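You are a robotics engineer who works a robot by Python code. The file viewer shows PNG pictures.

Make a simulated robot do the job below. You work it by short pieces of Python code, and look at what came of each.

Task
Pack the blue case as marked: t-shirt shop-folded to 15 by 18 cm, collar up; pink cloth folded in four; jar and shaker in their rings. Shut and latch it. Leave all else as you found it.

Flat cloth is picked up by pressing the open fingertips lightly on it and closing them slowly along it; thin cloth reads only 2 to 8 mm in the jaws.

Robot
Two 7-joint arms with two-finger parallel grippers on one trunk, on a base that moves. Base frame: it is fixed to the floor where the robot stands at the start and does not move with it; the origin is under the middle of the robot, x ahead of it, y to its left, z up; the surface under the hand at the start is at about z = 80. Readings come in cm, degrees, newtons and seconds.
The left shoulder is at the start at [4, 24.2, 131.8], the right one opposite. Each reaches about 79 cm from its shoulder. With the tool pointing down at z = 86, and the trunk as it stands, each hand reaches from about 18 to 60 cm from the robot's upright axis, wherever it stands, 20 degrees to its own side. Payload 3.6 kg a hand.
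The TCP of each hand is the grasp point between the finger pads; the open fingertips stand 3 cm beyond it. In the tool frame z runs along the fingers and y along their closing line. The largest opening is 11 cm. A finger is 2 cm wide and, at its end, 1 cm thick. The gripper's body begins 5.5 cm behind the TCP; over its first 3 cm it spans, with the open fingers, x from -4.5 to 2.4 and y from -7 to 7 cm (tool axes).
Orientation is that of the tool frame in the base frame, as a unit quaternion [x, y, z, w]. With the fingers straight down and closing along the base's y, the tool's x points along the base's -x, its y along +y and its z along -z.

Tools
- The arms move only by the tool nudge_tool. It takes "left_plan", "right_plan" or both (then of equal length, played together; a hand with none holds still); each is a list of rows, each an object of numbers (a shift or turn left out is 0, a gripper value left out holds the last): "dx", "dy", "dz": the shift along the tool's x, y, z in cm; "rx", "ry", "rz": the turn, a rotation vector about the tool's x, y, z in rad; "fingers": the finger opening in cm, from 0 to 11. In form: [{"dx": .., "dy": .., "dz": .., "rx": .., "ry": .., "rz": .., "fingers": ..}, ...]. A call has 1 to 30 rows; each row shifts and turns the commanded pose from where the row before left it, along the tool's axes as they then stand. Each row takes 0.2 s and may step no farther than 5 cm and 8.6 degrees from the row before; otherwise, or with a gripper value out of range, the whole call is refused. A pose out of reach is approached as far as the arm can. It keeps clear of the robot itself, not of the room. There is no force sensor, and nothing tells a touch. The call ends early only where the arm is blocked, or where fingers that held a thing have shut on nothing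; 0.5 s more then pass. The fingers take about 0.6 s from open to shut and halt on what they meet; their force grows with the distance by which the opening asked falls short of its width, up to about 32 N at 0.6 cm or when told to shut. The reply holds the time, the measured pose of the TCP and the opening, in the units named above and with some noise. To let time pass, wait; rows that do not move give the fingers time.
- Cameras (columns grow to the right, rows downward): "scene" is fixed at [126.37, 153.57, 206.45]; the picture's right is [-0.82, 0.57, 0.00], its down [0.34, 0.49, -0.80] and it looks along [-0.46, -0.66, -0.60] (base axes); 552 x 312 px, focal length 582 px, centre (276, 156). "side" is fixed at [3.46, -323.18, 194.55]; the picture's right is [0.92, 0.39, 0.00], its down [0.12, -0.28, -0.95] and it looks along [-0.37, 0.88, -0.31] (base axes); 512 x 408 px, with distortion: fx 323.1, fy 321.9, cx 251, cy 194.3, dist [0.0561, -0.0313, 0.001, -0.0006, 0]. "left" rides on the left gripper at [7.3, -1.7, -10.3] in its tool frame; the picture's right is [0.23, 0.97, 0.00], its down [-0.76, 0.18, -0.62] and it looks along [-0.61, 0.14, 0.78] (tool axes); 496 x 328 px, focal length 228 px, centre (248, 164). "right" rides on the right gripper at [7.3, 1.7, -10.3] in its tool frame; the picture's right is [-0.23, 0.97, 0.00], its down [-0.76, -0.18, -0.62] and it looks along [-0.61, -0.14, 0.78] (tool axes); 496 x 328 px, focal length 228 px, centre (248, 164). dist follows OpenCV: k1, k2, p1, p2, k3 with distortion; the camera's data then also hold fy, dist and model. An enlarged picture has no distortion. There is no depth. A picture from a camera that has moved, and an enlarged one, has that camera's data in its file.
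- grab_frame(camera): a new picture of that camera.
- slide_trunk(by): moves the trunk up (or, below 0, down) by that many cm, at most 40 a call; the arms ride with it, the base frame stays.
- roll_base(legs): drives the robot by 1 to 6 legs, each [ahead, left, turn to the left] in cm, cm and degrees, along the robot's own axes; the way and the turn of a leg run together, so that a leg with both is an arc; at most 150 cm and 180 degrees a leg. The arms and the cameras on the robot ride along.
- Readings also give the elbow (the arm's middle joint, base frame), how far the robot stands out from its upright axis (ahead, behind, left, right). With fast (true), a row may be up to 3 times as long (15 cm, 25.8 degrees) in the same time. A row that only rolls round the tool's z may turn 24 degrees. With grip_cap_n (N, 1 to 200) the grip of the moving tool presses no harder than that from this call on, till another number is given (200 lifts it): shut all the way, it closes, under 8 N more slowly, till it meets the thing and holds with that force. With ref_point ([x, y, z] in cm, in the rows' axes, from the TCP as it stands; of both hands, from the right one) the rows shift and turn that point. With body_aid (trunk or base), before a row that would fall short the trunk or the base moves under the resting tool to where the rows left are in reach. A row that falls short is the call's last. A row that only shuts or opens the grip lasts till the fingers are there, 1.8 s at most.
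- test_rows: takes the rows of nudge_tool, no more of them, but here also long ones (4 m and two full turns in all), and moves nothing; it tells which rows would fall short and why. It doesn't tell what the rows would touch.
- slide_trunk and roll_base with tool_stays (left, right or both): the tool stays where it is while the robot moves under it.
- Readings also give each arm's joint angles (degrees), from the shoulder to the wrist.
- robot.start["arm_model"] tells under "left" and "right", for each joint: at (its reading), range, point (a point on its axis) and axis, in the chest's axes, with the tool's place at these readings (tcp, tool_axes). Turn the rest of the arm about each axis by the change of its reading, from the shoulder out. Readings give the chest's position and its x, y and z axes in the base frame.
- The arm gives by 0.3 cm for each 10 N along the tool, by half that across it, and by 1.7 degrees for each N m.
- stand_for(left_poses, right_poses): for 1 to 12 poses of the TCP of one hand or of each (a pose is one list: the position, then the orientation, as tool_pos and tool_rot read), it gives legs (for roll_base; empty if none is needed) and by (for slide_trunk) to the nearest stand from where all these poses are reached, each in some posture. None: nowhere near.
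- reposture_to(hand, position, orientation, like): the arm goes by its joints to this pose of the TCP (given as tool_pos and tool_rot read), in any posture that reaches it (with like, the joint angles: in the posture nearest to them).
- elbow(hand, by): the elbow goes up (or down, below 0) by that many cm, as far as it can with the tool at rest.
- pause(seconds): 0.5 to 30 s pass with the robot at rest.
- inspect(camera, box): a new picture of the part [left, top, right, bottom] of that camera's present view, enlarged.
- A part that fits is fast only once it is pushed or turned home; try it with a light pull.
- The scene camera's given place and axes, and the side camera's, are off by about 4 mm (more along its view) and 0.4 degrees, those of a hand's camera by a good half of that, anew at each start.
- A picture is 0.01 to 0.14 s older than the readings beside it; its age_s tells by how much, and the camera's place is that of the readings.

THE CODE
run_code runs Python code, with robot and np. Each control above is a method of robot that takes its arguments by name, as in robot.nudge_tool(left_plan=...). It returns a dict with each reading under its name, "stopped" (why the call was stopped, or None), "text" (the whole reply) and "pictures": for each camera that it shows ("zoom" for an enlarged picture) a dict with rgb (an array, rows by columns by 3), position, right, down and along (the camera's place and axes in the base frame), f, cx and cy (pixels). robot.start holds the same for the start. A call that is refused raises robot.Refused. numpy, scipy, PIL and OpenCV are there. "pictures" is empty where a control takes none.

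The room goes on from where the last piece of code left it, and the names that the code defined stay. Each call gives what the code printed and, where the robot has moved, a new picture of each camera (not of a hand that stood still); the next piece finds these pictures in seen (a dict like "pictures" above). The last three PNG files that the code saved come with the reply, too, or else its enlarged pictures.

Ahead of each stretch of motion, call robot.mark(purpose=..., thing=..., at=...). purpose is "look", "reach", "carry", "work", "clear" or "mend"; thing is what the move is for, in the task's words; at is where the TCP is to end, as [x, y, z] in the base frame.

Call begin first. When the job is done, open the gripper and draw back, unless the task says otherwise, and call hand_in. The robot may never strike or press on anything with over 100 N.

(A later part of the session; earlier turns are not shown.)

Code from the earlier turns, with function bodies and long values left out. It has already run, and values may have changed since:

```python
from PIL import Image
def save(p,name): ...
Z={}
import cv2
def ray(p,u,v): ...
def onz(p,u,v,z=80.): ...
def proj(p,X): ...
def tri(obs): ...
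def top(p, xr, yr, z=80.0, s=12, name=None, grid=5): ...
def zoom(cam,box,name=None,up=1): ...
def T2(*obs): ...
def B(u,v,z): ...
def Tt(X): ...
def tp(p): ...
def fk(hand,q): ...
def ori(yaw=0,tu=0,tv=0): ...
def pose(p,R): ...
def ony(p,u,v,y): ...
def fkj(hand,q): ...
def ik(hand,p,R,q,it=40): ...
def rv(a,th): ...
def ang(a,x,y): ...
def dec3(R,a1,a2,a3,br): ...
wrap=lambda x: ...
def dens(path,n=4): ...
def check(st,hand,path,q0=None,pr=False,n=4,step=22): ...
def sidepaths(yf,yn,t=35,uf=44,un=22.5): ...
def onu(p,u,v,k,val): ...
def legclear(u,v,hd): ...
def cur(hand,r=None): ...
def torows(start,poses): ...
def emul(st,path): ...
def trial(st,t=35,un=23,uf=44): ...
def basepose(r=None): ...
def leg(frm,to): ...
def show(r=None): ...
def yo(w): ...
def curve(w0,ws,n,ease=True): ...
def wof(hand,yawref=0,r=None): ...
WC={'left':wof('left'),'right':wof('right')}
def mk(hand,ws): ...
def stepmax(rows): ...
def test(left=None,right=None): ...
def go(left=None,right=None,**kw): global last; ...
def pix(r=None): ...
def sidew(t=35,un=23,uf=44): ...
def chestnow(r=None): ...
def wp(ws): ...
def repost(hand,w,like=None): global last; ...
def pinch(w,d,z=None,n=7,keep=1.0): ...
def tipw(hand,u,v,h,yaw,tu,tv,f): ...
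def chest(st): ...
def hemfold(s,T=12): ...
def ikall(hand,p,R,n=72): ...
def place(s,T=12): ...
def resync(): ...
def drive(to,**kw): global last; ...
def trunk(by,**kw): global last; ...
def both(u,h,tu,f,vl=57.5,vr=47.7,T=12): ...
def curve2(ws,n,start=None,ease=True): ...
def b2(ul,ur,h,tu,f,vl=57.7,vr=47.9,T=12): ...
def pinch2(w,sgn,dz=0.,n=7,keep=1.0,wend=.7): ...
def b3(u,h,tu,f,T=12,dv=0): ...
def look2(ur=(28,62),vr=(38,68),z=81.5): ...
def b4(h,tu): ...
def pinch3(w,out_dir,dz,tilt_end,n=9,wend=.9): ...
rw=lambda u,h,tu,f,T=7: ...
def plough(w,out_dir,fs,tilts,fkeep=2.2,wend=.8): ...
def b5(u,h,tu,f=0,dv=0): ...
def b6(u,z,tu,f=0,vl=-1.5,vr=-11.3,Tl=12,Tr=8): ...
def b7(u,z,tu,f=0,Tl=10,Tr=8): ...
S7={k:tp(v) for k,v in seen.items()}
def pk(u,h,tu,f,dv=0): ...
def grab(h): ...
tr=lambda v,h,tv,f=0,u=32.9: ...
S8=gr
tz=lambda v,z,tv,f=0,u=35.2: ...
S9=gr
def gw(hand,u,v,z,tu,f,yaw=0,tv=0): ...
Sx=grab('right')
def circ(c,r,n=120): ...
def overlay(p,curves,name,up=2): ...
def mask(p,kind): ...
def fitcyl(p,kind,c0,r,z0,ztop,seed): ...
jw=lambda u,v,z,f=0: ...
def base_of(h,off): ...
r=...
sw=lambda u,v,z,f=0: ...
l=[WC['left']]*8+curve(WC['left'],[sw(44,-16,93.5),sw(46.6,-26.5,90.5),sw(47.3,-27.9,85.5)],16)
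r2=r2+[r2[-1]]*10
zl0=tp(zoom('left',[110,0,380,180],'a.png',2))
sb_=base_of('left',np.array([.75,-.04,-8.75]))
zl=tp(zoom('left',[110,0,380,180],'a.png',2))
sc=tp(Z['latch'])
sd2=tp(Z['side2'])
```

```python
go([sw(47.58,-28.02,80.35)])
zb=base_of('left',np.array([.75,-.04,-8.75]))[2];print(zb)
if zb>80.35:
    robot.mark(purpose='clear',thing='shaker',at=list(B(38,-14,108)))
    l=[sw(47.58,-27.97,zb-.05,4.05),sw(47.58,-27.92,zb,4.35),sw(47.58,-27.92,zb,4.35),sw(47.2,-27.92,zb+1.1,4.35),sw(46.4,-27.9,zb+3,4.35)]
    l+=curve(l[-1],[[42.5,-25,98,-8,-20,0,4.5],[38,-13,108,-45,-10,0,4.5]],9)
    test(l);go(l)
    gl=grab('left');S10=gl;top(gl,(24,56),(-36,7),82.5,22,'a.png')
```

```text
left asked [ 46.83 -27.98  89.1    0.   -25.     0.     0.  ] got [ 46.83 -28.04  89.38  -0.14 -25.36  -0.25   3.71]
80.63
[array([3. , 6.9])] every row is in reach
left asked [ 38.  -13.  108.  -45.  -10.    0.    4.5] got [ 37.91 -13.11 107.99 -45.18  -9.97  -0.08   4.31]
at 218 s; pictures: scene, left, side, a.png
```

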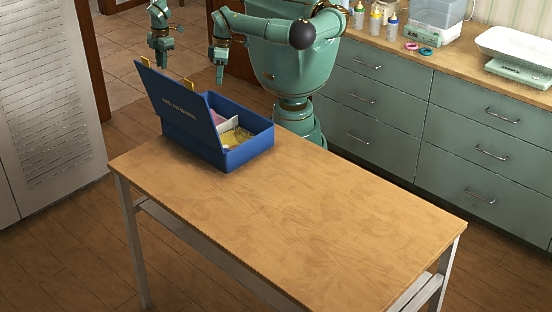

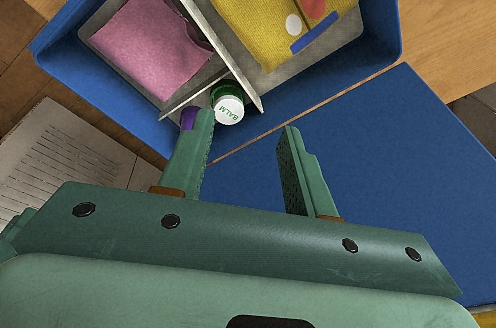

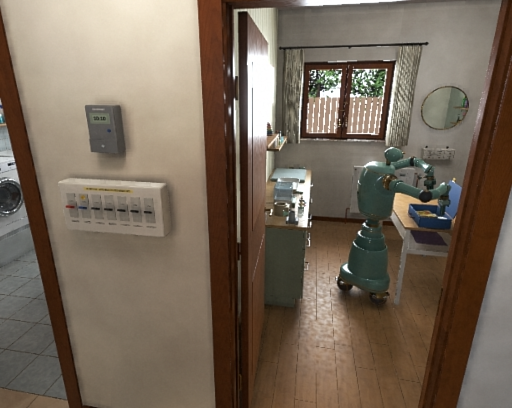

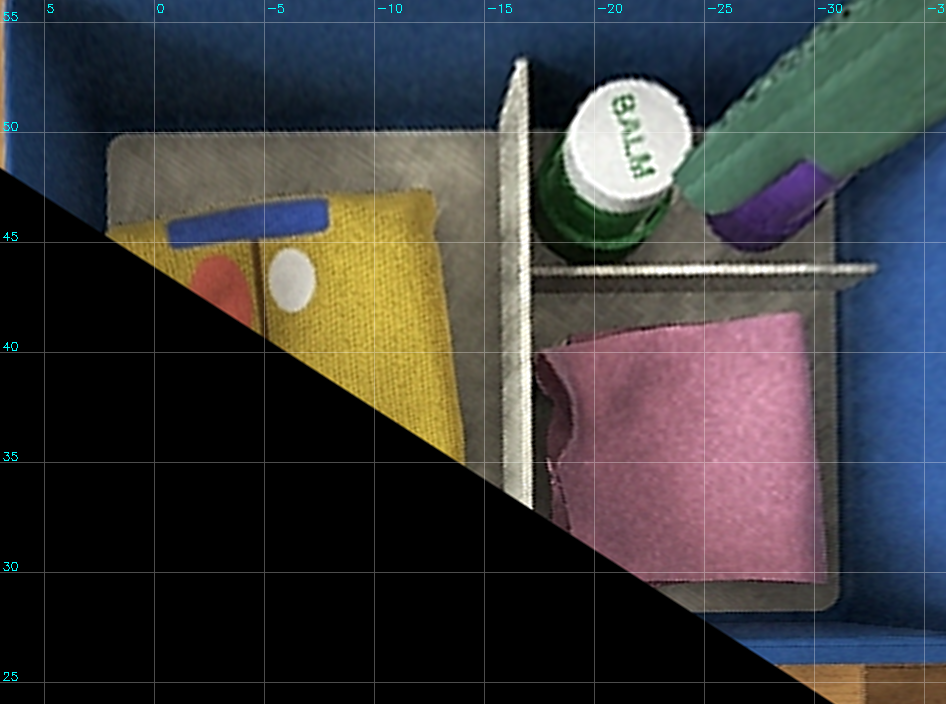

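```python
def ymask(p):
    h=cv2.cvtColor(np.asarray(p['rgb']).astype('uint8'),cv2.COLOR_RGB2HSV).astype(int)
    return (h[...,0]>=20)&(h[...,0]<=32)&(h[...,1]>140)
vs=[S7['left'],S7['right'],S9,Sx,S10,S8]
for z,n in((81,'a.png'),(83.5,'b.png')):
    ims=[top(p,(27,51),(-17,5),z,16,grid=1) for p in vs]
    Image.fromarray(np.concatenate([np.concatenate(ims[:3],1),np.concatenate(ims[3:],1)],0)).save(n)
c=zoom('side',[408,200,450,228],'c.png',2)
```

```text
at 218 s; pictures: a.png, b.png, c.png
```

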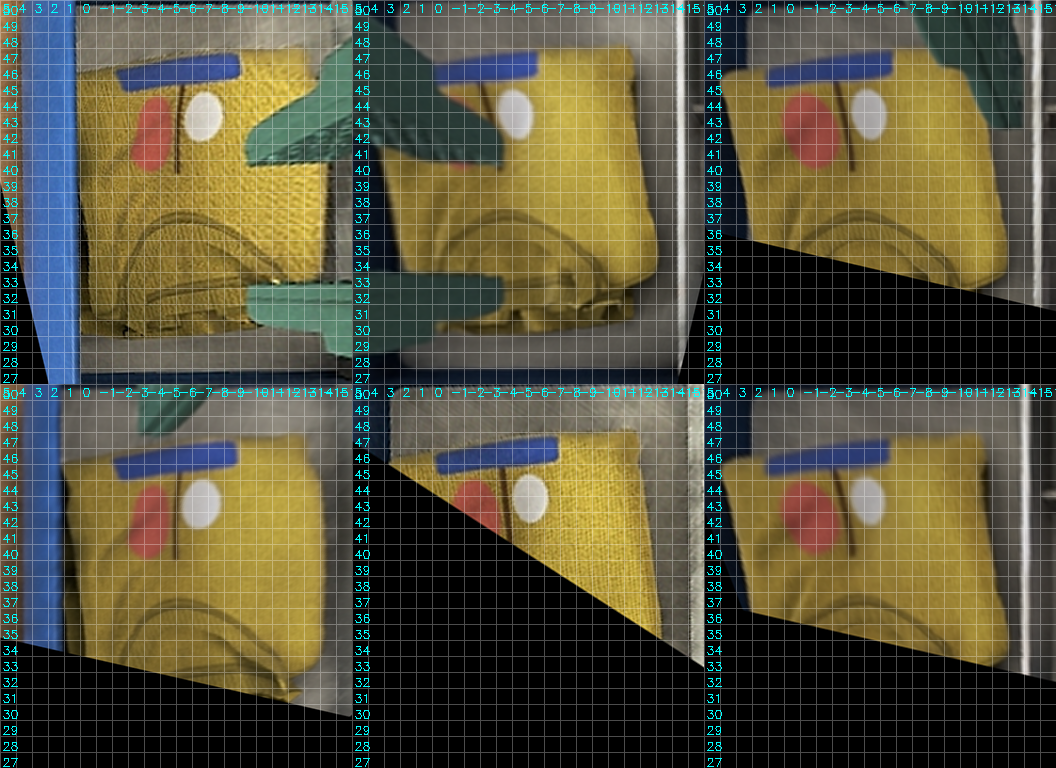

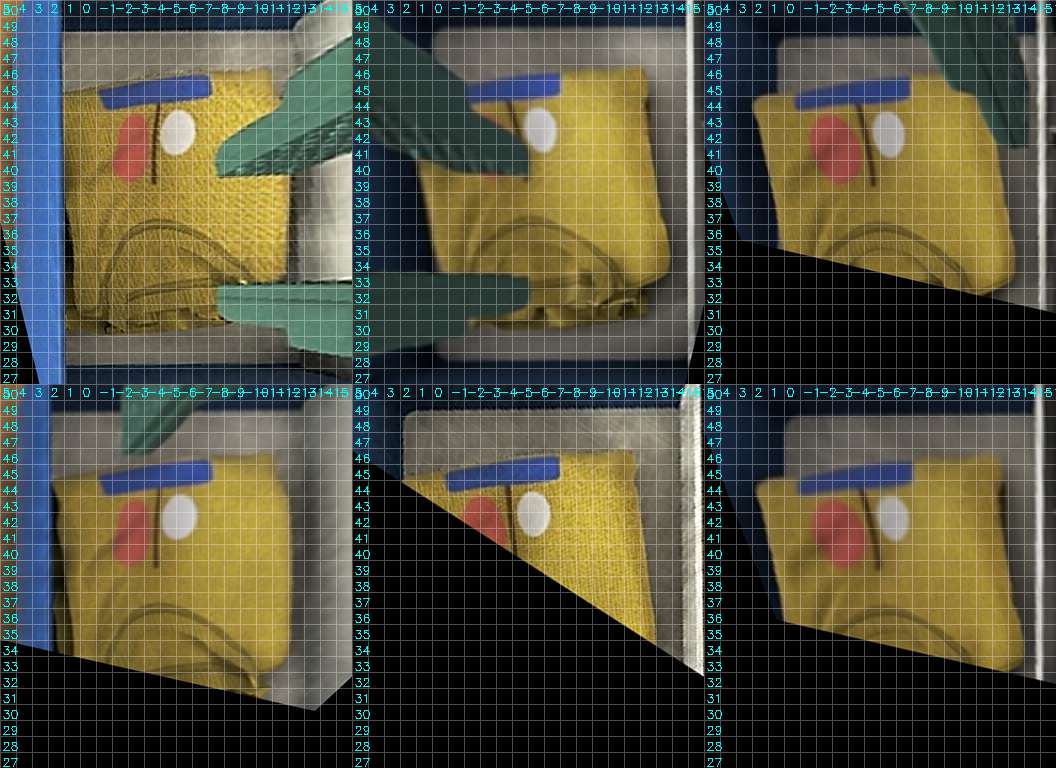

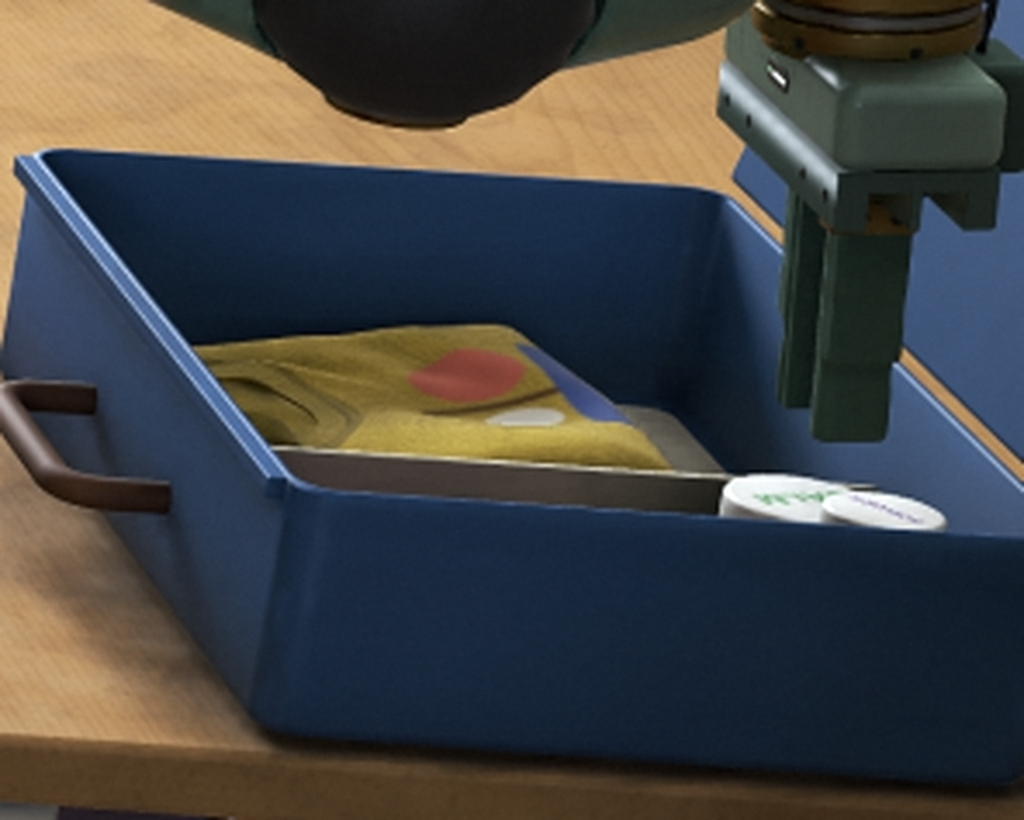

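```python
H=np.array([52.1,90.4]);RL=25.5
def fork(th,t,g,d=1.8,off=0.,v=-14.5):
    "lid at th deg; its edge sits d from the tips and off toward the upper finger"
    e=H+RL*np.array([-np.cos(np.radians(th)),np.sin(np.radians(th))]);t_=np.radians(t)
    f=np.array([np.sin(t_),-np.cos(t_)]);n=np.array([np.cos(t_),np.sin(t_)])
    p=e+(d-3)*f-off*n;return [p[0],v,p[1],-90,-t,0,g]
path=[fork(105,38,6,-3),fork(105,38,6,1.8,1.5),fork(90,38,3.8),fork(70,40,2.4),fork(50,43,2),fork(25,47,2.6),fork(5,50,3.2)]
print(np.array(path))
for st in[(-14,-14.5,0,-11),(-17,-14.5,0,-11),(-17,-20,0,-11),(-19,-20,0,-11),(-15,-26,0,-11)]:
    print(st,check(st,'left',wp(path)))
check((-17,-20,0,-11),'left',wp(path),pr=True)
```

```text
[[ 55.01 -14.5  119.76 -90.   -38.     0.     6.  ]
 [ 56.78 -14.5  115.05 -90.   -38.     0.     6.  ]
 [ 51.36 -14.5  116.85 -90.   -38.     0.     3.8 ]
 [ 42.61 -14.5  115.28 -90.   -40.     0.     2.4 ]
 [ 34.89 -14.5  110.81 -90.   -43.     0.     2.  ]
 [ 28.11 -14.5  102.   -90.   -47.     0.     2.6 ]
 [ 25.78 -14.5   93.39 -90.   -50.     0.     3.2 ]]
(-14, -14.5, 0, -11) 9.6
(-17, -14.5, 0, -11) -98
(-17, -20, 0, -11) 14.3
(-19, -20, 0, -11) -97
(-15, -26, 0, -11) 3.8
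left [ 55.01 -14.5  119.76] [113.   2. -90.  43.  99. -87. -21.] [ 20.   2. 129.]
left [ 56.78 -14.5  115.05] [107.  -1. -88.  37.  93. -81. -25.] [ 21.   1. 126.]
left [ 51.36 -14.5  116.85] [109.  10. -87.  64.  94. -92.  -7.] [ 21.   7. 127.]
left [ 42.61 -14.5  115.28] [ 110.   20.  -88.   94.   94. -101.   16.] [ 20.  12. 127.]
left [ 34.89 -14.5  110.81] [ 115.   24. -100.  115.   90.  -99.   37.] [ 19.  14. 129.]
left [ 28.11 -14.5  102.  ] [ 107.   20. -110.  130.   77. -110.   62.] [ 20.  12. 124.]
left [ 25.78 -14.5   93.39] [ 102.   11. -127.  127.   64. -110.   78.] [ 21.   8. 121.]
at 218 s; pictures: none, as the robot has not moved
```

```python
print(WC)
zoom('scene',[170,60,300,180],'a.png',1)
zoom('side',[395,160,465,230],'b.png',1)
```

```text
{'left': [np.float64(38.0), np.float64(-13.0), np.float64(108.00000000000001), np.float64(-45.0), np.float64(-9.999999999999998), np.float64(0.0), np.float64(4.5)], 'right': [np.float64(38.0), np.float64(-47.0), np.float64(101.0), np.float64(0.0), np.float64(-4.999999999999999), np.float64(0.0), np.float64(2.0)]}
at 218 s; pictures: a.png, b.png
```

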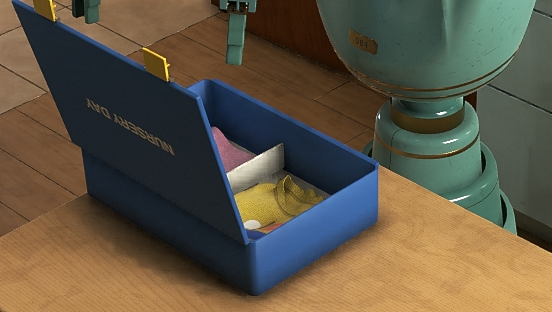

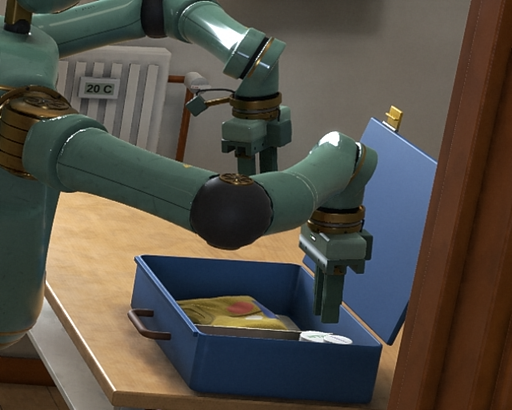

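```python
print(H,RL)
s=zoom('scene',[130,20,320,180],'a.png',1.6)
for h in ('left','right'):
    p=robot.grab_frame(camera=h)['pictures'][h]
    Image.fromarray(np.asarray(p['rgb']).astype('uint8')).resize((992,656),Image.LANCZOS).save(h+'.png')
show()
```

```text
[52.1 90.4] 25.5
left [ 37.91 -13.11 107.99] z [ 0.17  0.   -0.98] x [-0.69  0.71 -0.12] w 4.31 [112.2, 23.9, -96.5, 107.1, 124.6, -101.9, 69.4]
right [ 38.01 -47.14 101.02] z [ 0.08  0.   -1.  ] x [-1.   -0.   -0.08] w 2.0 [91.4, 59.4, -84.4, 113.7, 117.9, -107.6, 87.9]
base [ -7.56 -19.12  -0.2 ] chest z 121.14 t 217.9 stopped None
at 218 s; pictures: a.png, left.png, right.png
```

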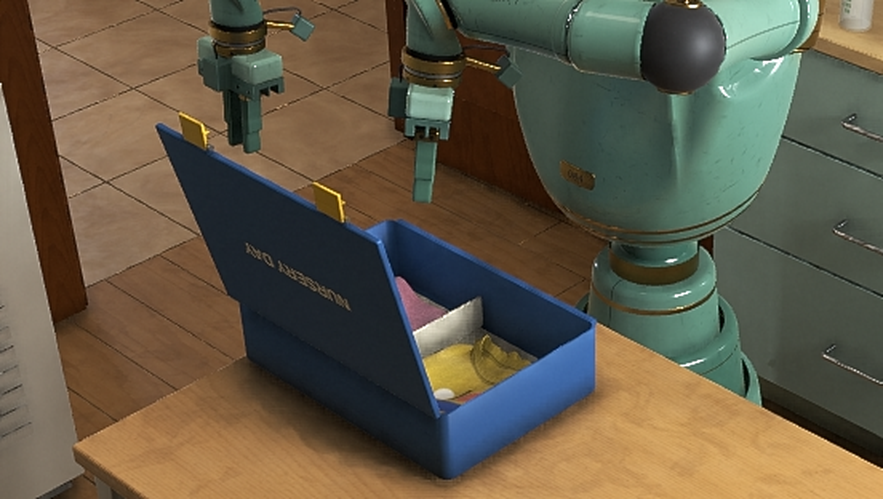

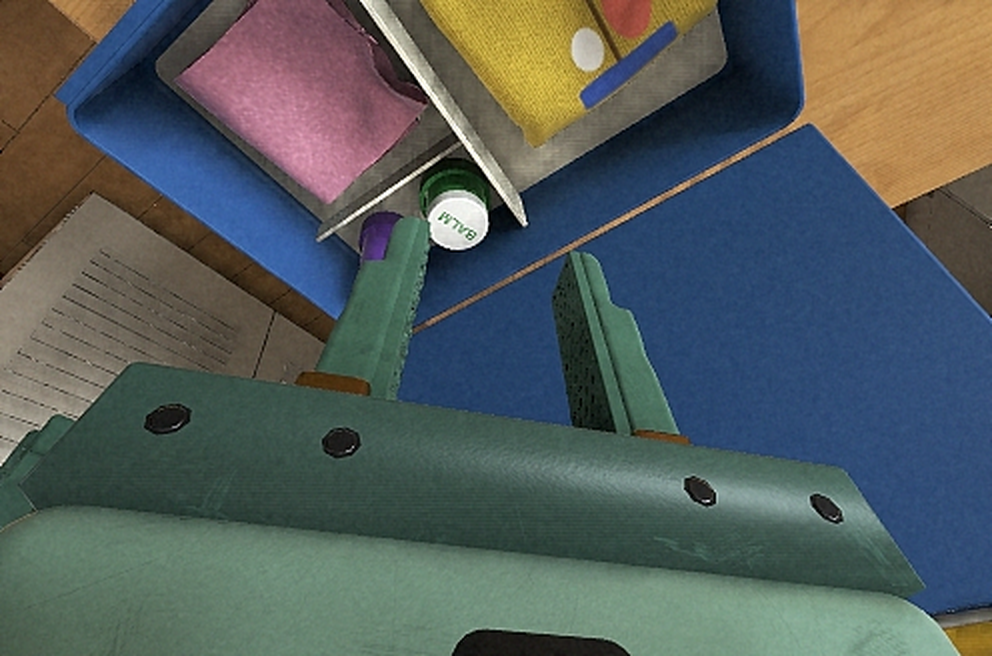

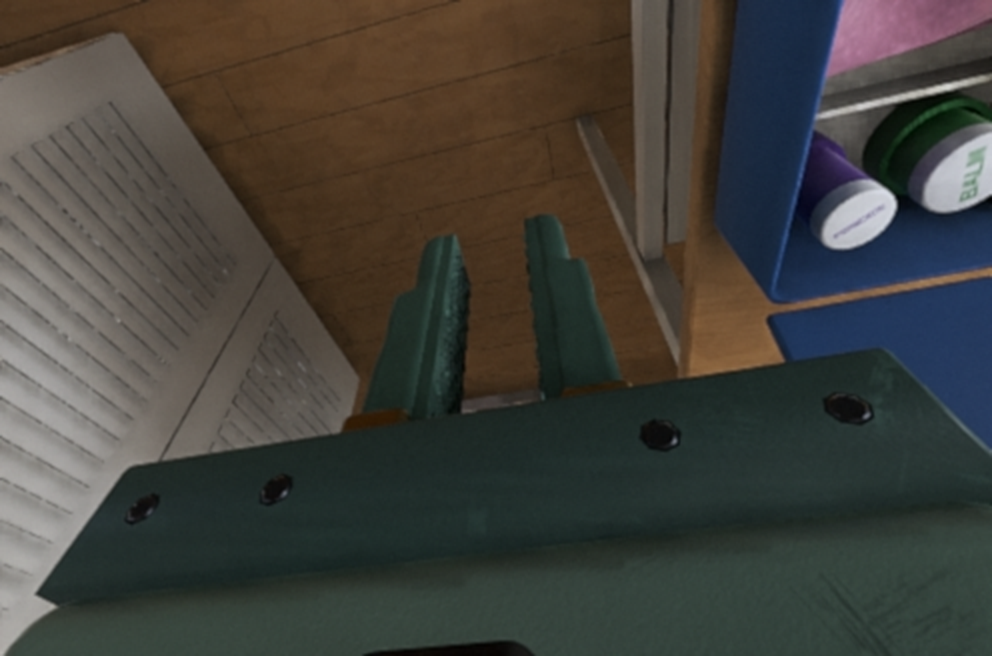

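```python
from matplotlib.path import Path as _P
```

```text
Traceback (most recent call last):
  File "code97", line 1, in <module>
    from matplotlib.path import Path as _P
ModuleNotFoundError: No module named 'matplotlib'
at 218 s; pictures: none, as the robot has not moved
```

```python
def lidpts(th,R=None,Hh=None):
    R=R or RL;Hh=H if Hh is None else Hh
    d=np.array([-np.cos(np.radians(th)),np.sin(np.radians(th))]);n=np.array([d[1],-d[0]])
    s=np.linspace(R-10,R,51)[:,None]
    return np.r_[Hh+s*d+.4*n,Hh+s*d-.4*n,Hh+R*d+np.linspace(-.4,.4,5)[:,None]*n]
def infork(w,P):
    t=np.radians(-w[4]);f=np.array([np.sin(t),-np.cos(t)]);n=np.array([np.cos(t),np.sin(t)])
    Q=P-np.array([w[0],w[2]]);a=3-Q@f;b=Q@n;g=w[6]/2
    th=np.where(a<2.6,1.,1.6)
    up=(a>0)&(a<8.5)&(b>g)&(b<g+th);lo=(a>0)&(a<8.5)&(-b>g)&(-b<g+th)
    return up.any(),lo.any(),a,b
def play(w,th0,R=None):
    out=[]
    ok=[t for t in np.arange(th0-6,th0+6,.25) if not any(infork(w,lidpts(t,R))[:2])]
    if not ok: return 'JAM'
    t=min(ok,key=lambda x:abs(x-th0))
    for s in (+.25,-.25):
        x=t
        while abs(x-th0)<25 and not any(infork(w,lidpts(x+s,R))[:2]): x+=s
        out.append((x,round(float(infork(w,lidpts(x,R))[2][-3]),1)))
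    return out
LP=[(105,36,6,2.2,1.6),(98,36,5.4,2.3,2.0),(90,36,4.4,2.3,1.5),(80,38,3.6,2.3,1.0),(70,40,3.0,2.3,.5),(50,43,2.4,2.3,0),(35,46,2.4,2.3,-.5),(20,48,3.0,2.2,-.9),(10,50,3.4,1.9,-1.2)]
for th,t,g,d,off in LP:
    w=fork(th,t,g,d,off);print(th,np.round(w,1),[play(w,th,R) for R in (24.8,25.5,26.2)])
def lidcurves(th):
    e=H+RL*np.array([-np.cos(np.radians(th)),np.sin(np.radians(th))]);s=np.linspace(0,1,40)[:,None]
    A=np.array([H[0],-32.8,H[1]]);Bq=np.array([H[0],3.3,H[1]]);C=np.array([e[0],3.3,e[1]]);D=np.array([e[0],-32.8,e[1]])
    return [(a+(b-a)*s,(255,0,0)) for a,b in((A,Bq),(Bq,C),(C,D),(D,A))]
overlay(tp(zoom('scene',[150,50,290,180])),lidcurves(105),'a.png',2)
overlay(tp(zoom('side',[405,165,465,225])),lidcurves(105),'b.png',2)
```

```text
105 [ 56.9 -14.5 114.7 -90.  -36.    0.    6. ] [[(np.float64(130.0), -7.8), (np.float64(102.75), 2.5)], [(np.float64(109.25), 0.7), (np.float64(102.75), 3.0)], [(np.float64(107.0), 1.9), (np.float64(102.75), 3.4)]]
98 [ 53.6 -14.5 115.  -90.  -36.    0.    5.4] [[(np.float64(101.0), 0.9), (np.float64(94.0), 3.0)], [(np.float64(99.25), 1.9), (np.float64(94.25), 3.4)], [(np.float64(97.75), 2.9), (np.float64(94.0), 4.0)]]
90 [ 50.5 -14.5 115.6 -90.  -36.    0.    4.4] [[(np.float64(92.25), 1.1), (np.float64(86.75), 2.5)], [(np.float64(91.0), 2.0), (np.float64(86.75), 3.1)], [(np.float64(89.75), 2.9), (np.float64(86.75), 3.7)]]
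80 [ 46.5 -14.5 115.4 -90.  -38.    0.    3.6] [[(np.float64(82.0), 1.3), (np.float64(77.5), 2.2)], [(np.float64(81.0), 2.1), (np.float64(77.5), 2.8)], [(np.float64(80.25), 2.9), (np.float64(77.5), 3.4)]]
70 [ 42.5 -14.5 114.6 -90.  -40.    0.    3. ] [[(np.float64(72.0), 1.3), (np.float64(68.25), 1.9)], [(np.float64(71.5), 2.1), (np.float64(68.25), 2.6)], [(np.float64(70.75), 2.8), (np.float64(68.25), 3.2)]]
50 [ 35.2 -14.5 110.4 -90.  -43.    0.    2.4] [[(np.float64(51.75), 1.5), (np.float64(48.5), 1.6)], [(np.float64(51.75), 2.2), (np.float64(48.5), 2.3)], [(np.float64(51.5), 3.0), (np.float64(48.5), 3.0)]]
35 [ 31.1 -14.5 105.9 -90.  -46.    0.    2.4] [[(np.float64(37.25), 1.7), (np.float64(34.25), 1.6)], [(np.float64(37.25), 2.4), (np.float64(34.5), 2.3)], [(np.float64(37.25), 3.1), (np.float64(34.75), 3.0)]]
20 [ 28.1 -14.5 100.3 -90.  -48.    0.    3. ] [[(np.float64(22.5), 1.9), (np.float64(19.0), 1.4)], [(np.float64(22.5), 2.6), (np.float64(19.5), 2.1)], [(np.float64(22.5), 3.3), (np.float64(20.25), 2.9)]]
10 [ 26.9 -14.5  96.5 -90.  -50.    0.    3.4] [[(np.float64(13.0), 1.9), (np.float64(8.75), 1.0)], [(np.float64(13.0), 2.5), (np.float64(9.75), 1.8)], [(np.float64(13.0), 3.2), (np.float64(10.5), 2.6)]]
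at 218 s; pictures: a.png, b.png
```

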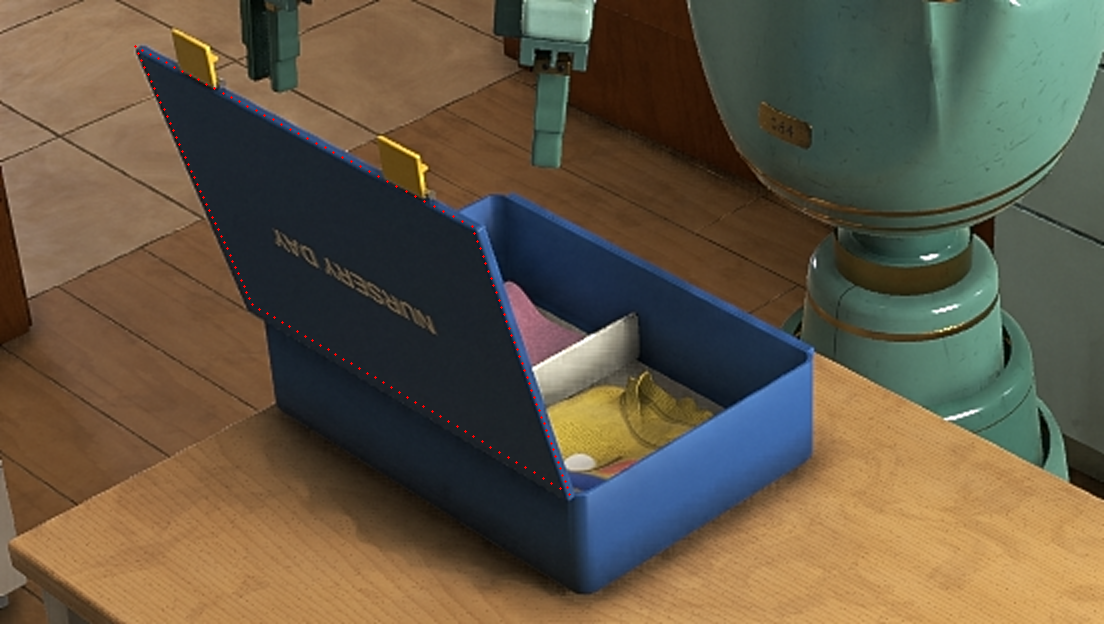

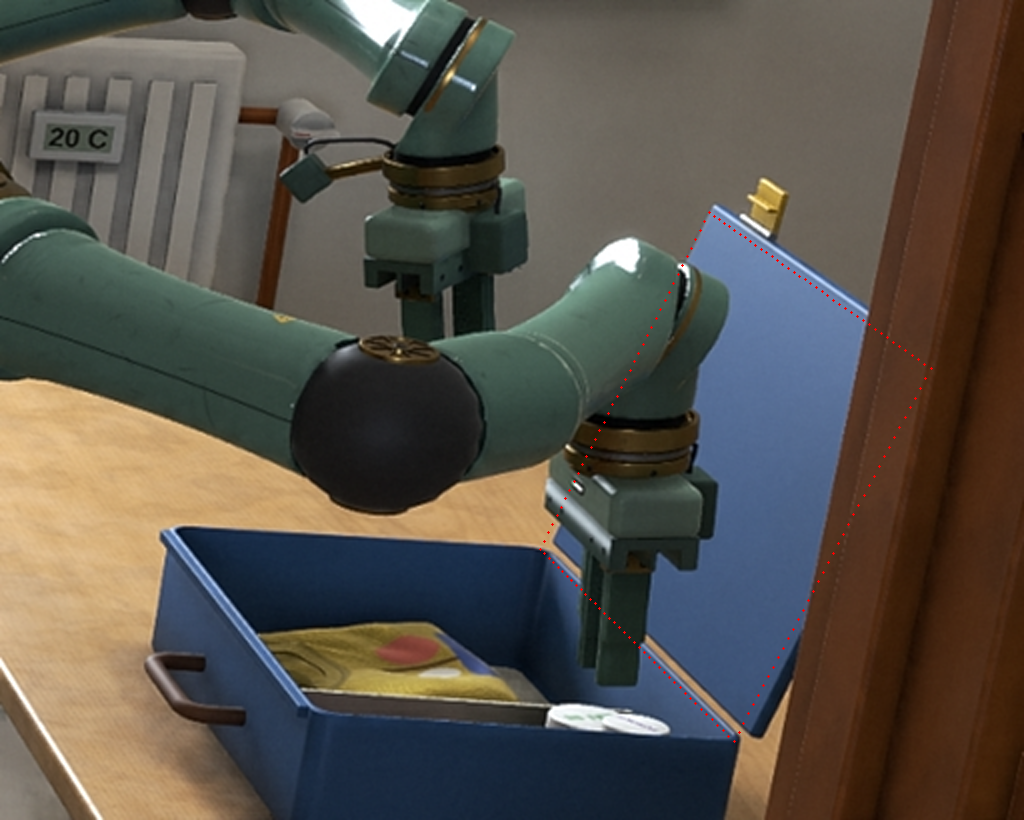

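```python
LW=[fork(105,36,6,-3,1.6)]+[fork(*x) for x in LP]+[fork(3,50,3.4,1.2,-1.2)]
latL=[[24,-3.5,98,-90,-15,10,0],[22,-3.5,93,-90,-20,10,0],[24,-3.5,90,-90,-20,10,0]]
latR=[[24,-25.5,98,90,-15,-10,0],[22,-25.5,93,90,-20,-10,0],[24,-25.5,90,90,-20,-10,0]]
latR0=[[24,-25.5,98,0,-15,-10,0],[22,-25.5,93,0,-20,-10,0],[24,-25.5,90,0,-20,-10,0]]
for u in (-15,-16,-17,-18):
    for v in (-19.15,-17,-21):
        st=(u,v,0,-11)
        print(st,check(st,'left',wp(LW)),check(st,'left',wp(latL)),check(st,'right',wp(latR)),check(st,'right',wp(latR0)))
check((-17,-19.15,0,-11),'left',wp([WC['left']]+LW),pr=True)
```

```text
(-15, -19.15, 0, -11) 12.9 3.7 10.9 10.9
(-15, -17, 0, -11) 16.1 4.8 8.7 8.7
(-15, -21, 0, -11) 10.3 3.0 13.0 13.0
(-16, -19.15, 0, -11) 14.5 5.6 12.6 12.6
(-16, -17, 0, -11) 16.0 6.7 10.5 10.5
(-16, -21, 0, -11) 12.0 4.9 14.7 14.7
(-17, -19.15, 0, -11) 16.1 7.5 14.4 14.4
(-17, -17, 0, -11) -96 8.6 12.3 12.3
(-17, -21, 0, -11) 13.6 6.9 16.5 16.5
(-18, -19.15, 0, -11) -96 9.5 16.3 16.3
(-18, -17, 0, -11) -97 10.5 14.2 14.2
(-18, -21, 0, -11) 15.4 8.9 18.3 18.3
left [ 38. -13. 108.] [ 122.   15. -114.   84.  131.  -85.   44.] [ 19.  11. 132.]
left [ 53.88 -14.5  118.94] [114.   2. -93.  45. 103. -87. -19.] [ 20.   3. 129.]
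left [ 56.94 -14.5  114.74] [108.  -6. -90.  28.  98. -81. -30.] [ 21.  -1. 126.]
left [ 53.62 -14.5  115.04] [108.   5. -89.  51.  95. -87. -15.] [ 21.   5. 126.]
left [ 50.48 -14.5  115.58] [108.  10. -86.  65.  95. -94.  -5.] [ 21.   7. 126.]
left [ 46.45 -14.5  115.45] [108.  15. -86.  80.  94. -98.   6.] [ 21.  10. 126.]
left [ 42.55 -14.5  114.58] [ 104.   19.  -83.   93.   92. -106.   17.] [ 20.  12. 124.]
left [ 35.23 -14.5  110.45] [ 110.   23.  -95.  114.   89. -105.   37.] [ 20.  14. 126.]
left [ 31.06 -14.5  105.87] [ 107.   22. -102.  124.   83. -109.   51.] [ 20.  14. 125.]
left [ 28.15 -14.5  100.33] [  94.   21. -102.  128.   74. -121.   60.] [ 20.  13. 118.]
left [ 26.92 -14.5   96.45] [  84.   21. -103.  127.   66. -126.   62.] [ 19.  13. 113.]
left [ 26.03 -14.5   93.81] [  79.   21. -104.  126.   60. -126.   61.] [ 18.  13. 110.]
at 218 s; pictures: none, as the robot has not moved
```

```python
pre=fork(105,36,6,-3,1.6)
robot.mark(purpose='reach',thing='lid of the blue case',at=list(B(*pre[:3])))
drive((-16.5,-19.15,-0.2),tool_stays='left');show();print(WC)
rows=curve(WC['left'],[[45,-14,116,-68,-23,0,5.5],pre],10)
test(left=rows)
```

```text
base [-16.58 -19.21  -0.5 ] None
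left [ 37.89 -13.2  107.96] z [ 0.17  0.   -0.98] x [-0.69  0.71 -0.12] w 4.31 [107.8, 18.1, -94.5, 84.0, 123.5, -103.9, 53.5]
right [ 28.97 -47.24 101.03] z [ 0.09  0.   -1.  ] x [-1.   -0.   -0.09] w 2.0 [91.4, 59.4, -84.4, 113.7, 117.9, -107.6, 88.0]
base [-16.58 -19.21  -0.5 ] chest z 121.14 t 220.3 stopped None
{'left': [np.float64(37.89188881080538), np.float64(-13.19764230268275), np.float64(107.96), np.float64(-45.176447391316145), np.float64(-9.965342005597545), np.float64(-0.0762171205418823), np.float64(4.5)], 'right': [np.float64(28.971257310458277), np.float64(-47.24287300589601), np.float64(101.03), np.float64(0.14599460445845125), np.float64(-4.959895749716298), np.float64(-0.06973495101936378), np.float64(2.0)]}
[array([2.3, 6. ])] every row is in reach
at 220 s; pictures: scene, right, side
```

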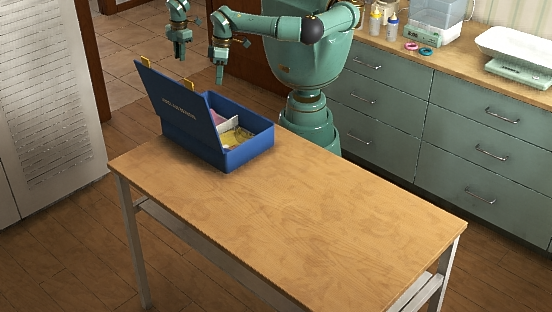

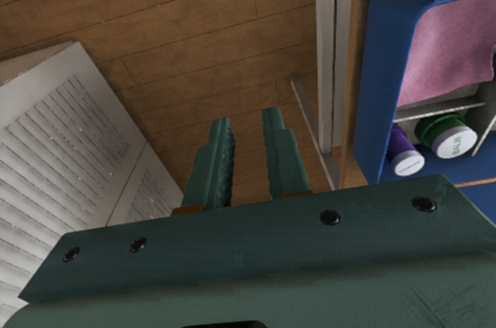

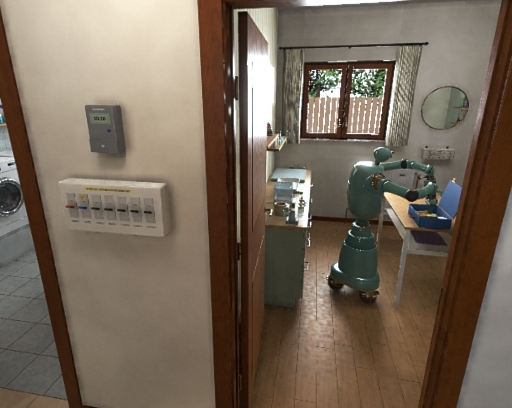

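```python
r=go(left=rows);show()
pL=tp(r['pictures']['left']) if 'left' in r['pictures'] else grab('left')
overlay(pL,lidcurves(105),'a.png',2)
zoom('scene',[150,30,290,140],'b.png',1.6)
```

```text
left asked [ 53.88 -14.5  118.94 -90.   -36.     0.     6.  ] got [ 53.85 -14.59 118.92 -90.12 -35.76   0.09   5.91]
left [ 53.85 -14.59 118.92] z [ 0.58 -0.   -0.81] x [ 0.  1. -0.] w 5.91 [108.3, 1.4, -81.2, 44.2, 94.6, -93.1, -18.7]
right [ 29.02 -47.27 101.01] z [ 0.09  0.   -1.  ] x [-1.   -0.   -0.09] w 2.0 [91.4, 59.4, -84.5, 113.7, 117.9, -107.6, 88.0]
base [-16.57 -19.2   -0.5 ] chest z 121.11 t 222.7 stopped None
at 223 s; pictures: scene, left, side, a.png, b.png
```

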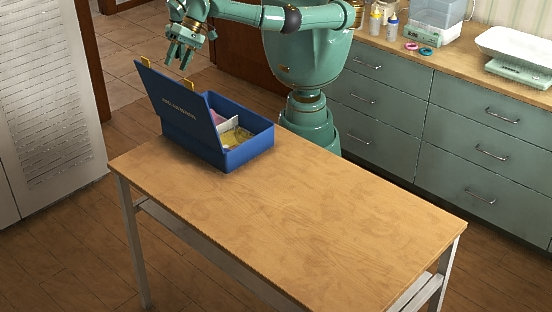

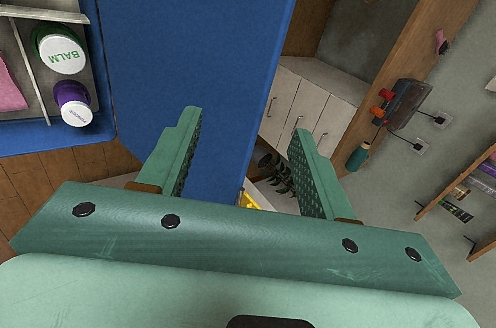

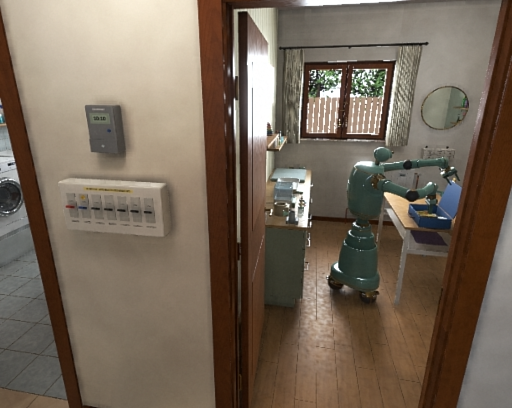

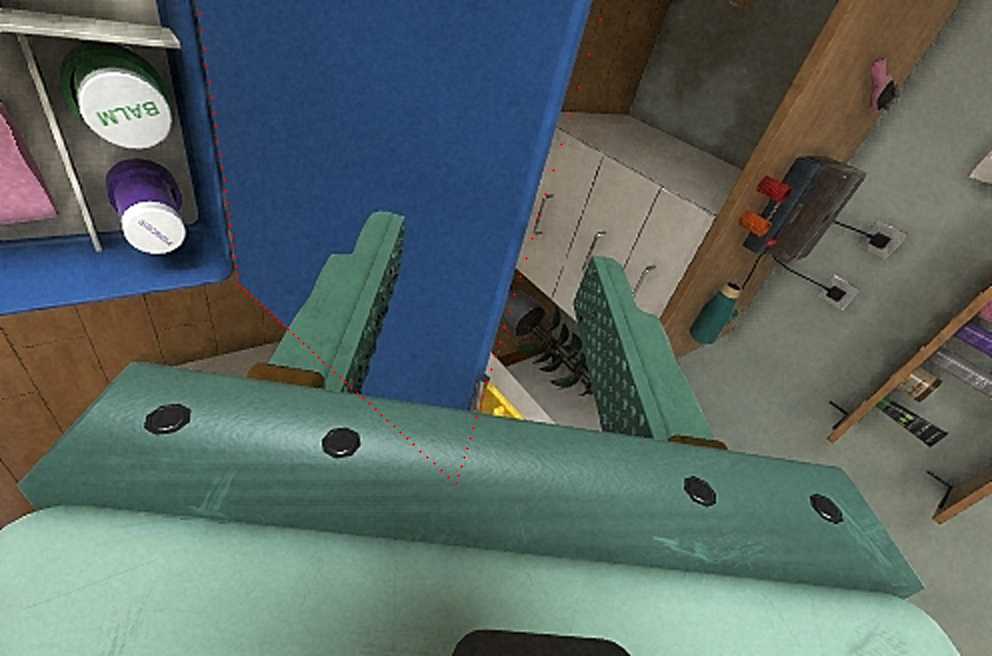

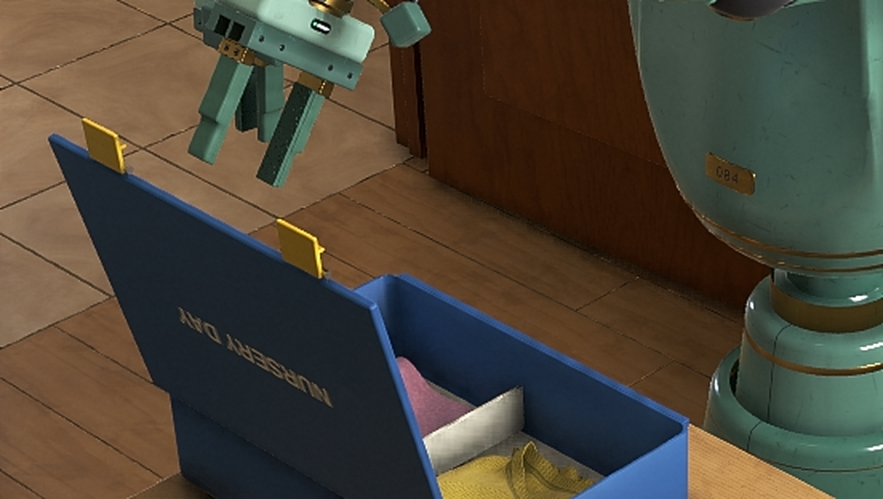

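```python
w0=fork(*LP[0]);w0[0]-=.2;w0[2]-=.2
robot.mark(purpose='work',thing='lid of the blue case',at=list(B(*fork(*LP[5])[:3])))
rows=curve(WC['left'],[w0],4)+curve(w0,[fork(*x) for x in LP[1:6]],17)
test(left=rows)
r=go(left=rows);show()
pL=grab('left')
overlay(pL,lidcurves(50),'a.png',2)
overlay(tp(zoom('scene',[160,30,300,180])),lidcurves(50),'b.png',1.5)
overlay(tp(zoom('side',[400,165,460,225])),lidcurves(50),'c.png',1.5)
```

```text
[array([1.6, 0.9])] every row is in reach
left asked [ 35.23 -14.5  110.45 -90.   -43.     0.     2.4 ] got [ 35.25 -14.51 110.43 -90.31 -42.5    0.01   2.3 ]
left [ 35.25 -14.51 110.43] z [ 0.68 -0.   -0.74] x [0. 1. 0.] w 2.3 [107.8, 22.7, -94.3, 113.2, 89.5, -105.4, 35.8]
right [ 28.99 -47.26 101.02] z [ 0.09  0.   -1.  ] x [-1.   -0.   -0.09] w 2.0 [91.5, 59.5, -84.4, 113.8, 118.0, -107.7, 88.0]
base [-16.57 -19.2   -0.5 ] chest z 121.05 t 227.5 stopped None
at 228 s; pictures: scene, left, side, a.png, b.png, c.png
```

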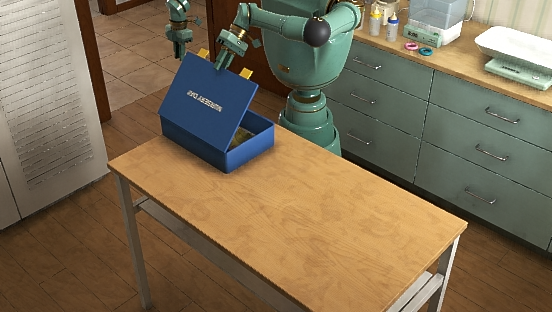

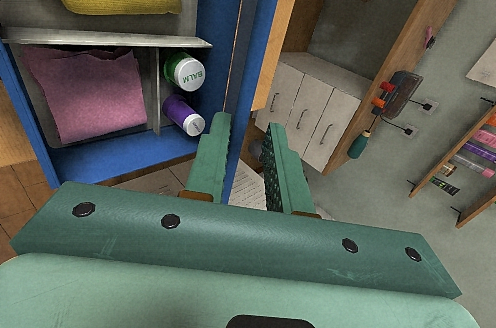

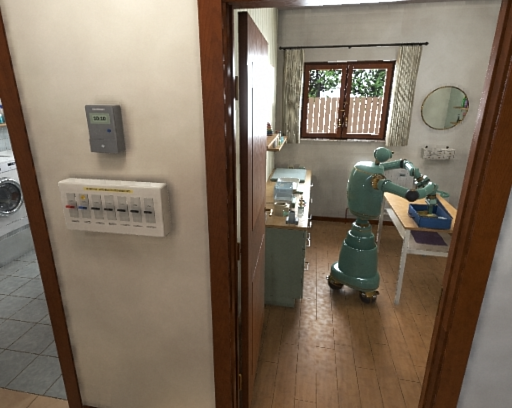

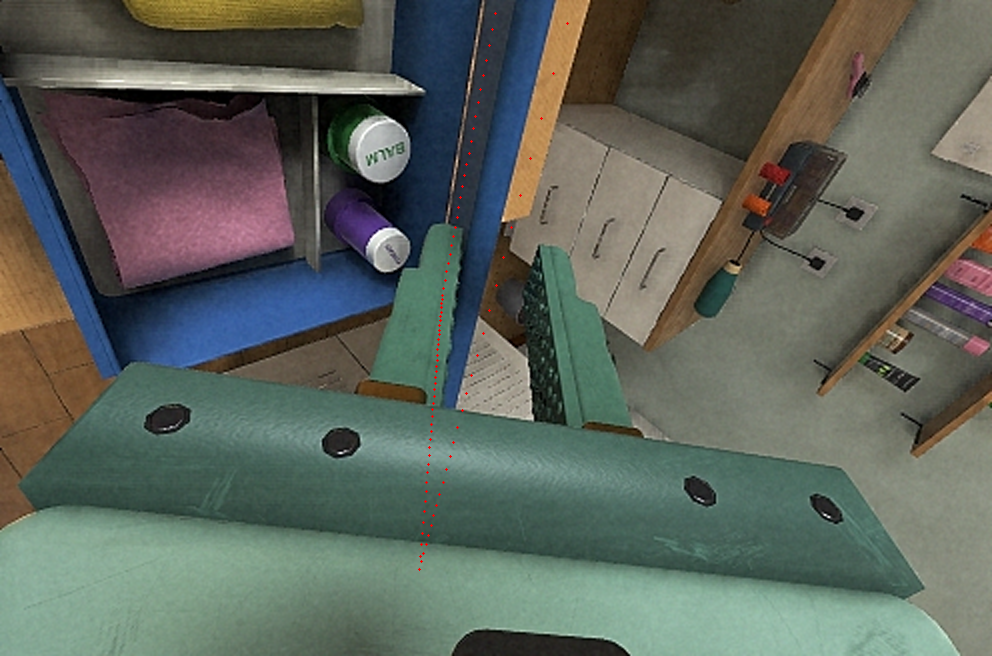

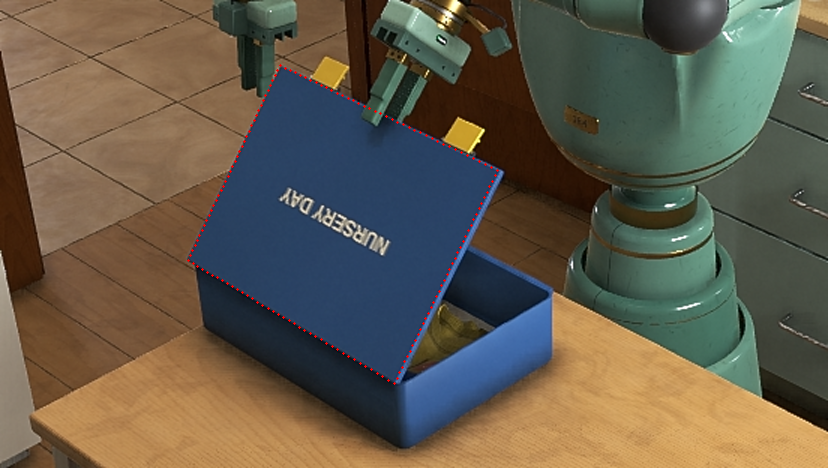

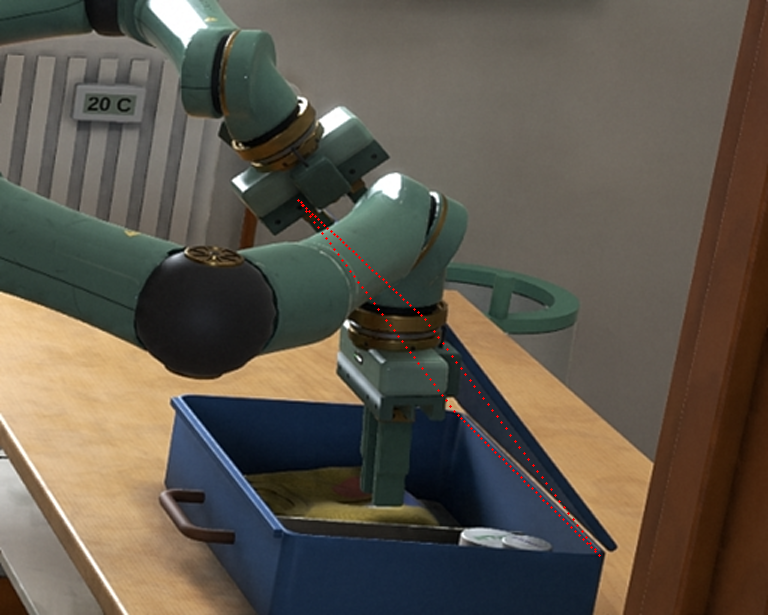

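```python
pL=grab('left')
top(pL,(24,54),(-35,-5),z=81.2,s=28,name='a.png')
zoom('left',[0,0,240,160],'b.png',2)
zoom('left',[170,60,330,220],'c.png',2)
```

```text
at 228 s; pictures: a.png, b.png, c.png
```

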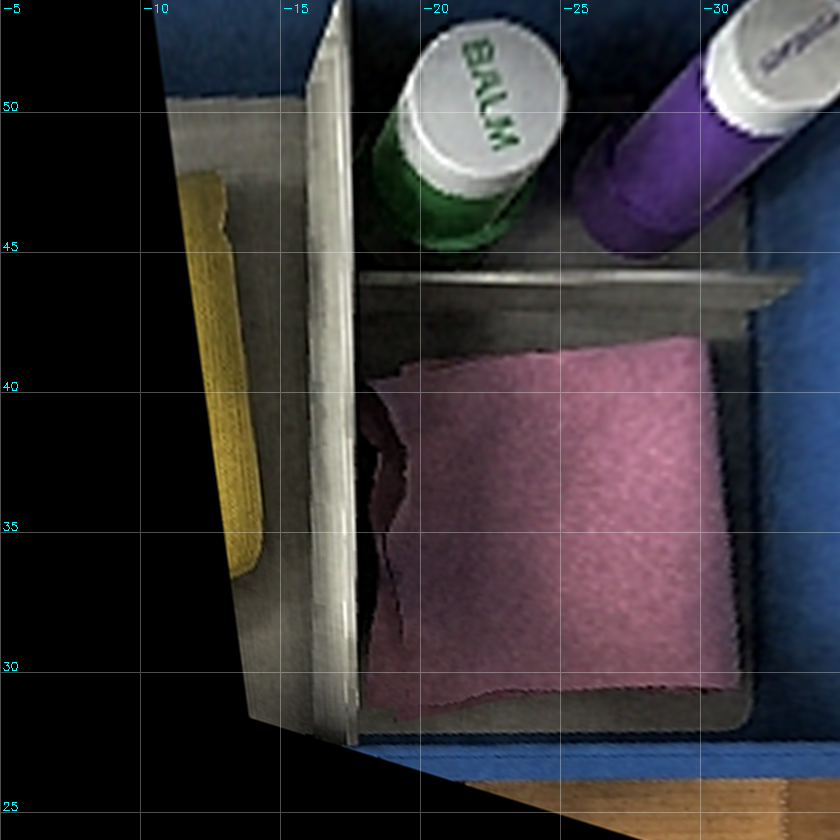

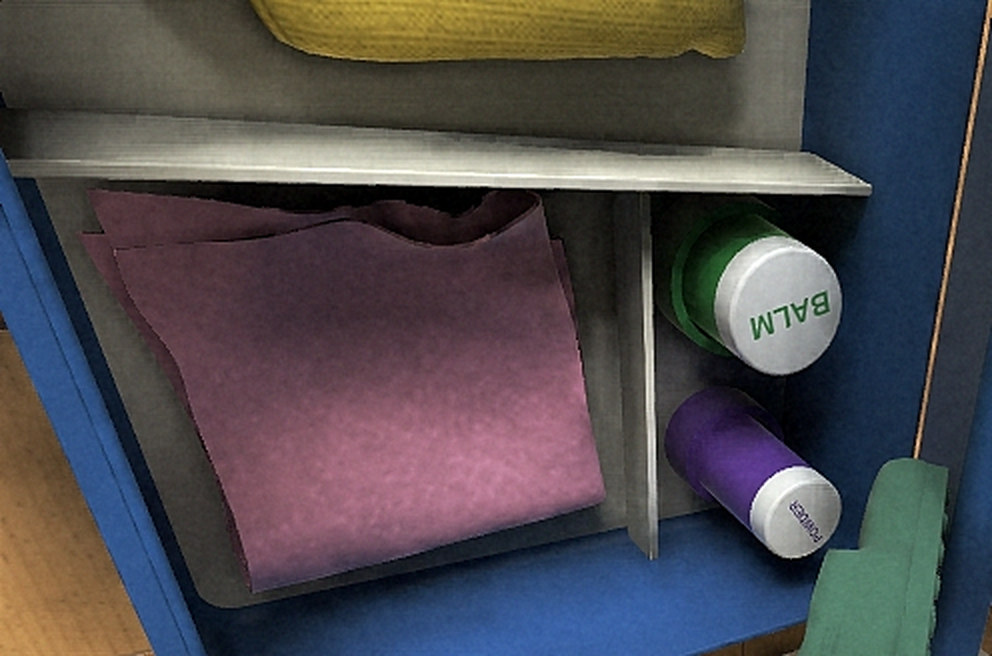

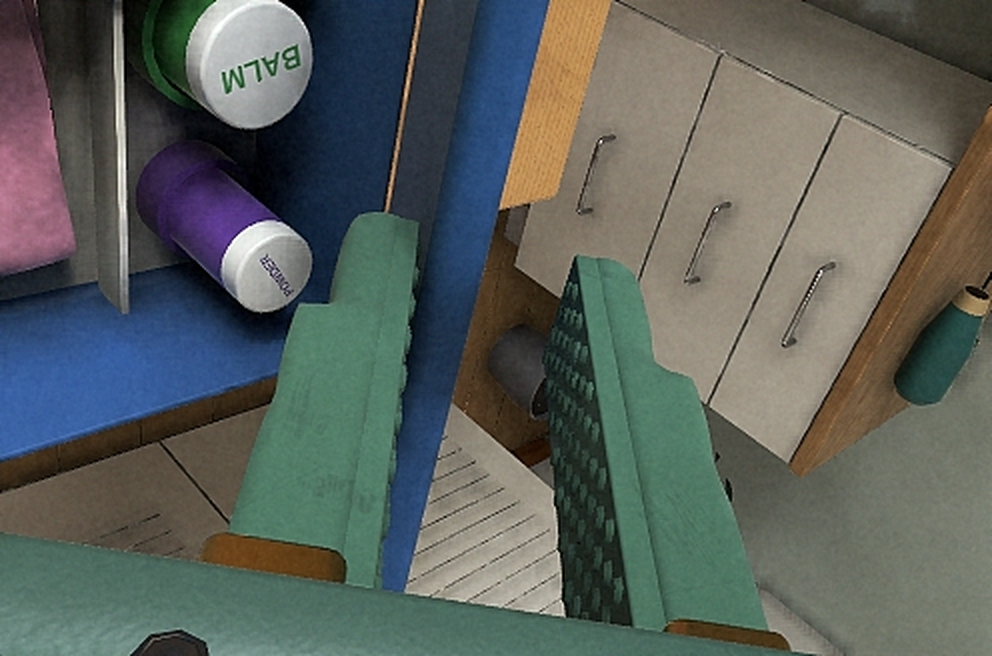

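```python
top(pL,(22,34),(-35,-11),z=90,s=40,name='a.png',grid=1)
# lid edge lines in the hand camera
pz=tp(zoom('left',[170,60,330,220]));print(pz['rgb'].shape)
k=pz['rgb'].shape[1]/992
for nm,pts in (('outer',[(546,0),(405,590)]),('inner',[(478,0),(430,220)])):
    o,d1=ray(pz,pts[0][0]*k,pts[0][1]*k);o,d2=ray(pz,pts[1][0]*k,pts[1][1]*k)
    print(nm,o,[np.round(o+d*(110.0-o[2])/d[2],2) for d in (d1,d2)])
ps=tp(zoom('scene',[185,40,265,100],'b.png',2))
overlay(ps,lidcurves(50),'b.png',2)
```

```text
(328, 496, 3)
outer [ 27.02  -7.24 117.03] [array([ 35.12,  -9.69, 110.  ]), array([ 35.29, -19.4 , 110.  ])]
inner [ 27.02  -7.24 117.03] [array([ 34.11,  -9.68, 110.  ]), array([ 34.08, -12.13, 110.  ])]
at 228 s; pictures: a.png, b.png
```

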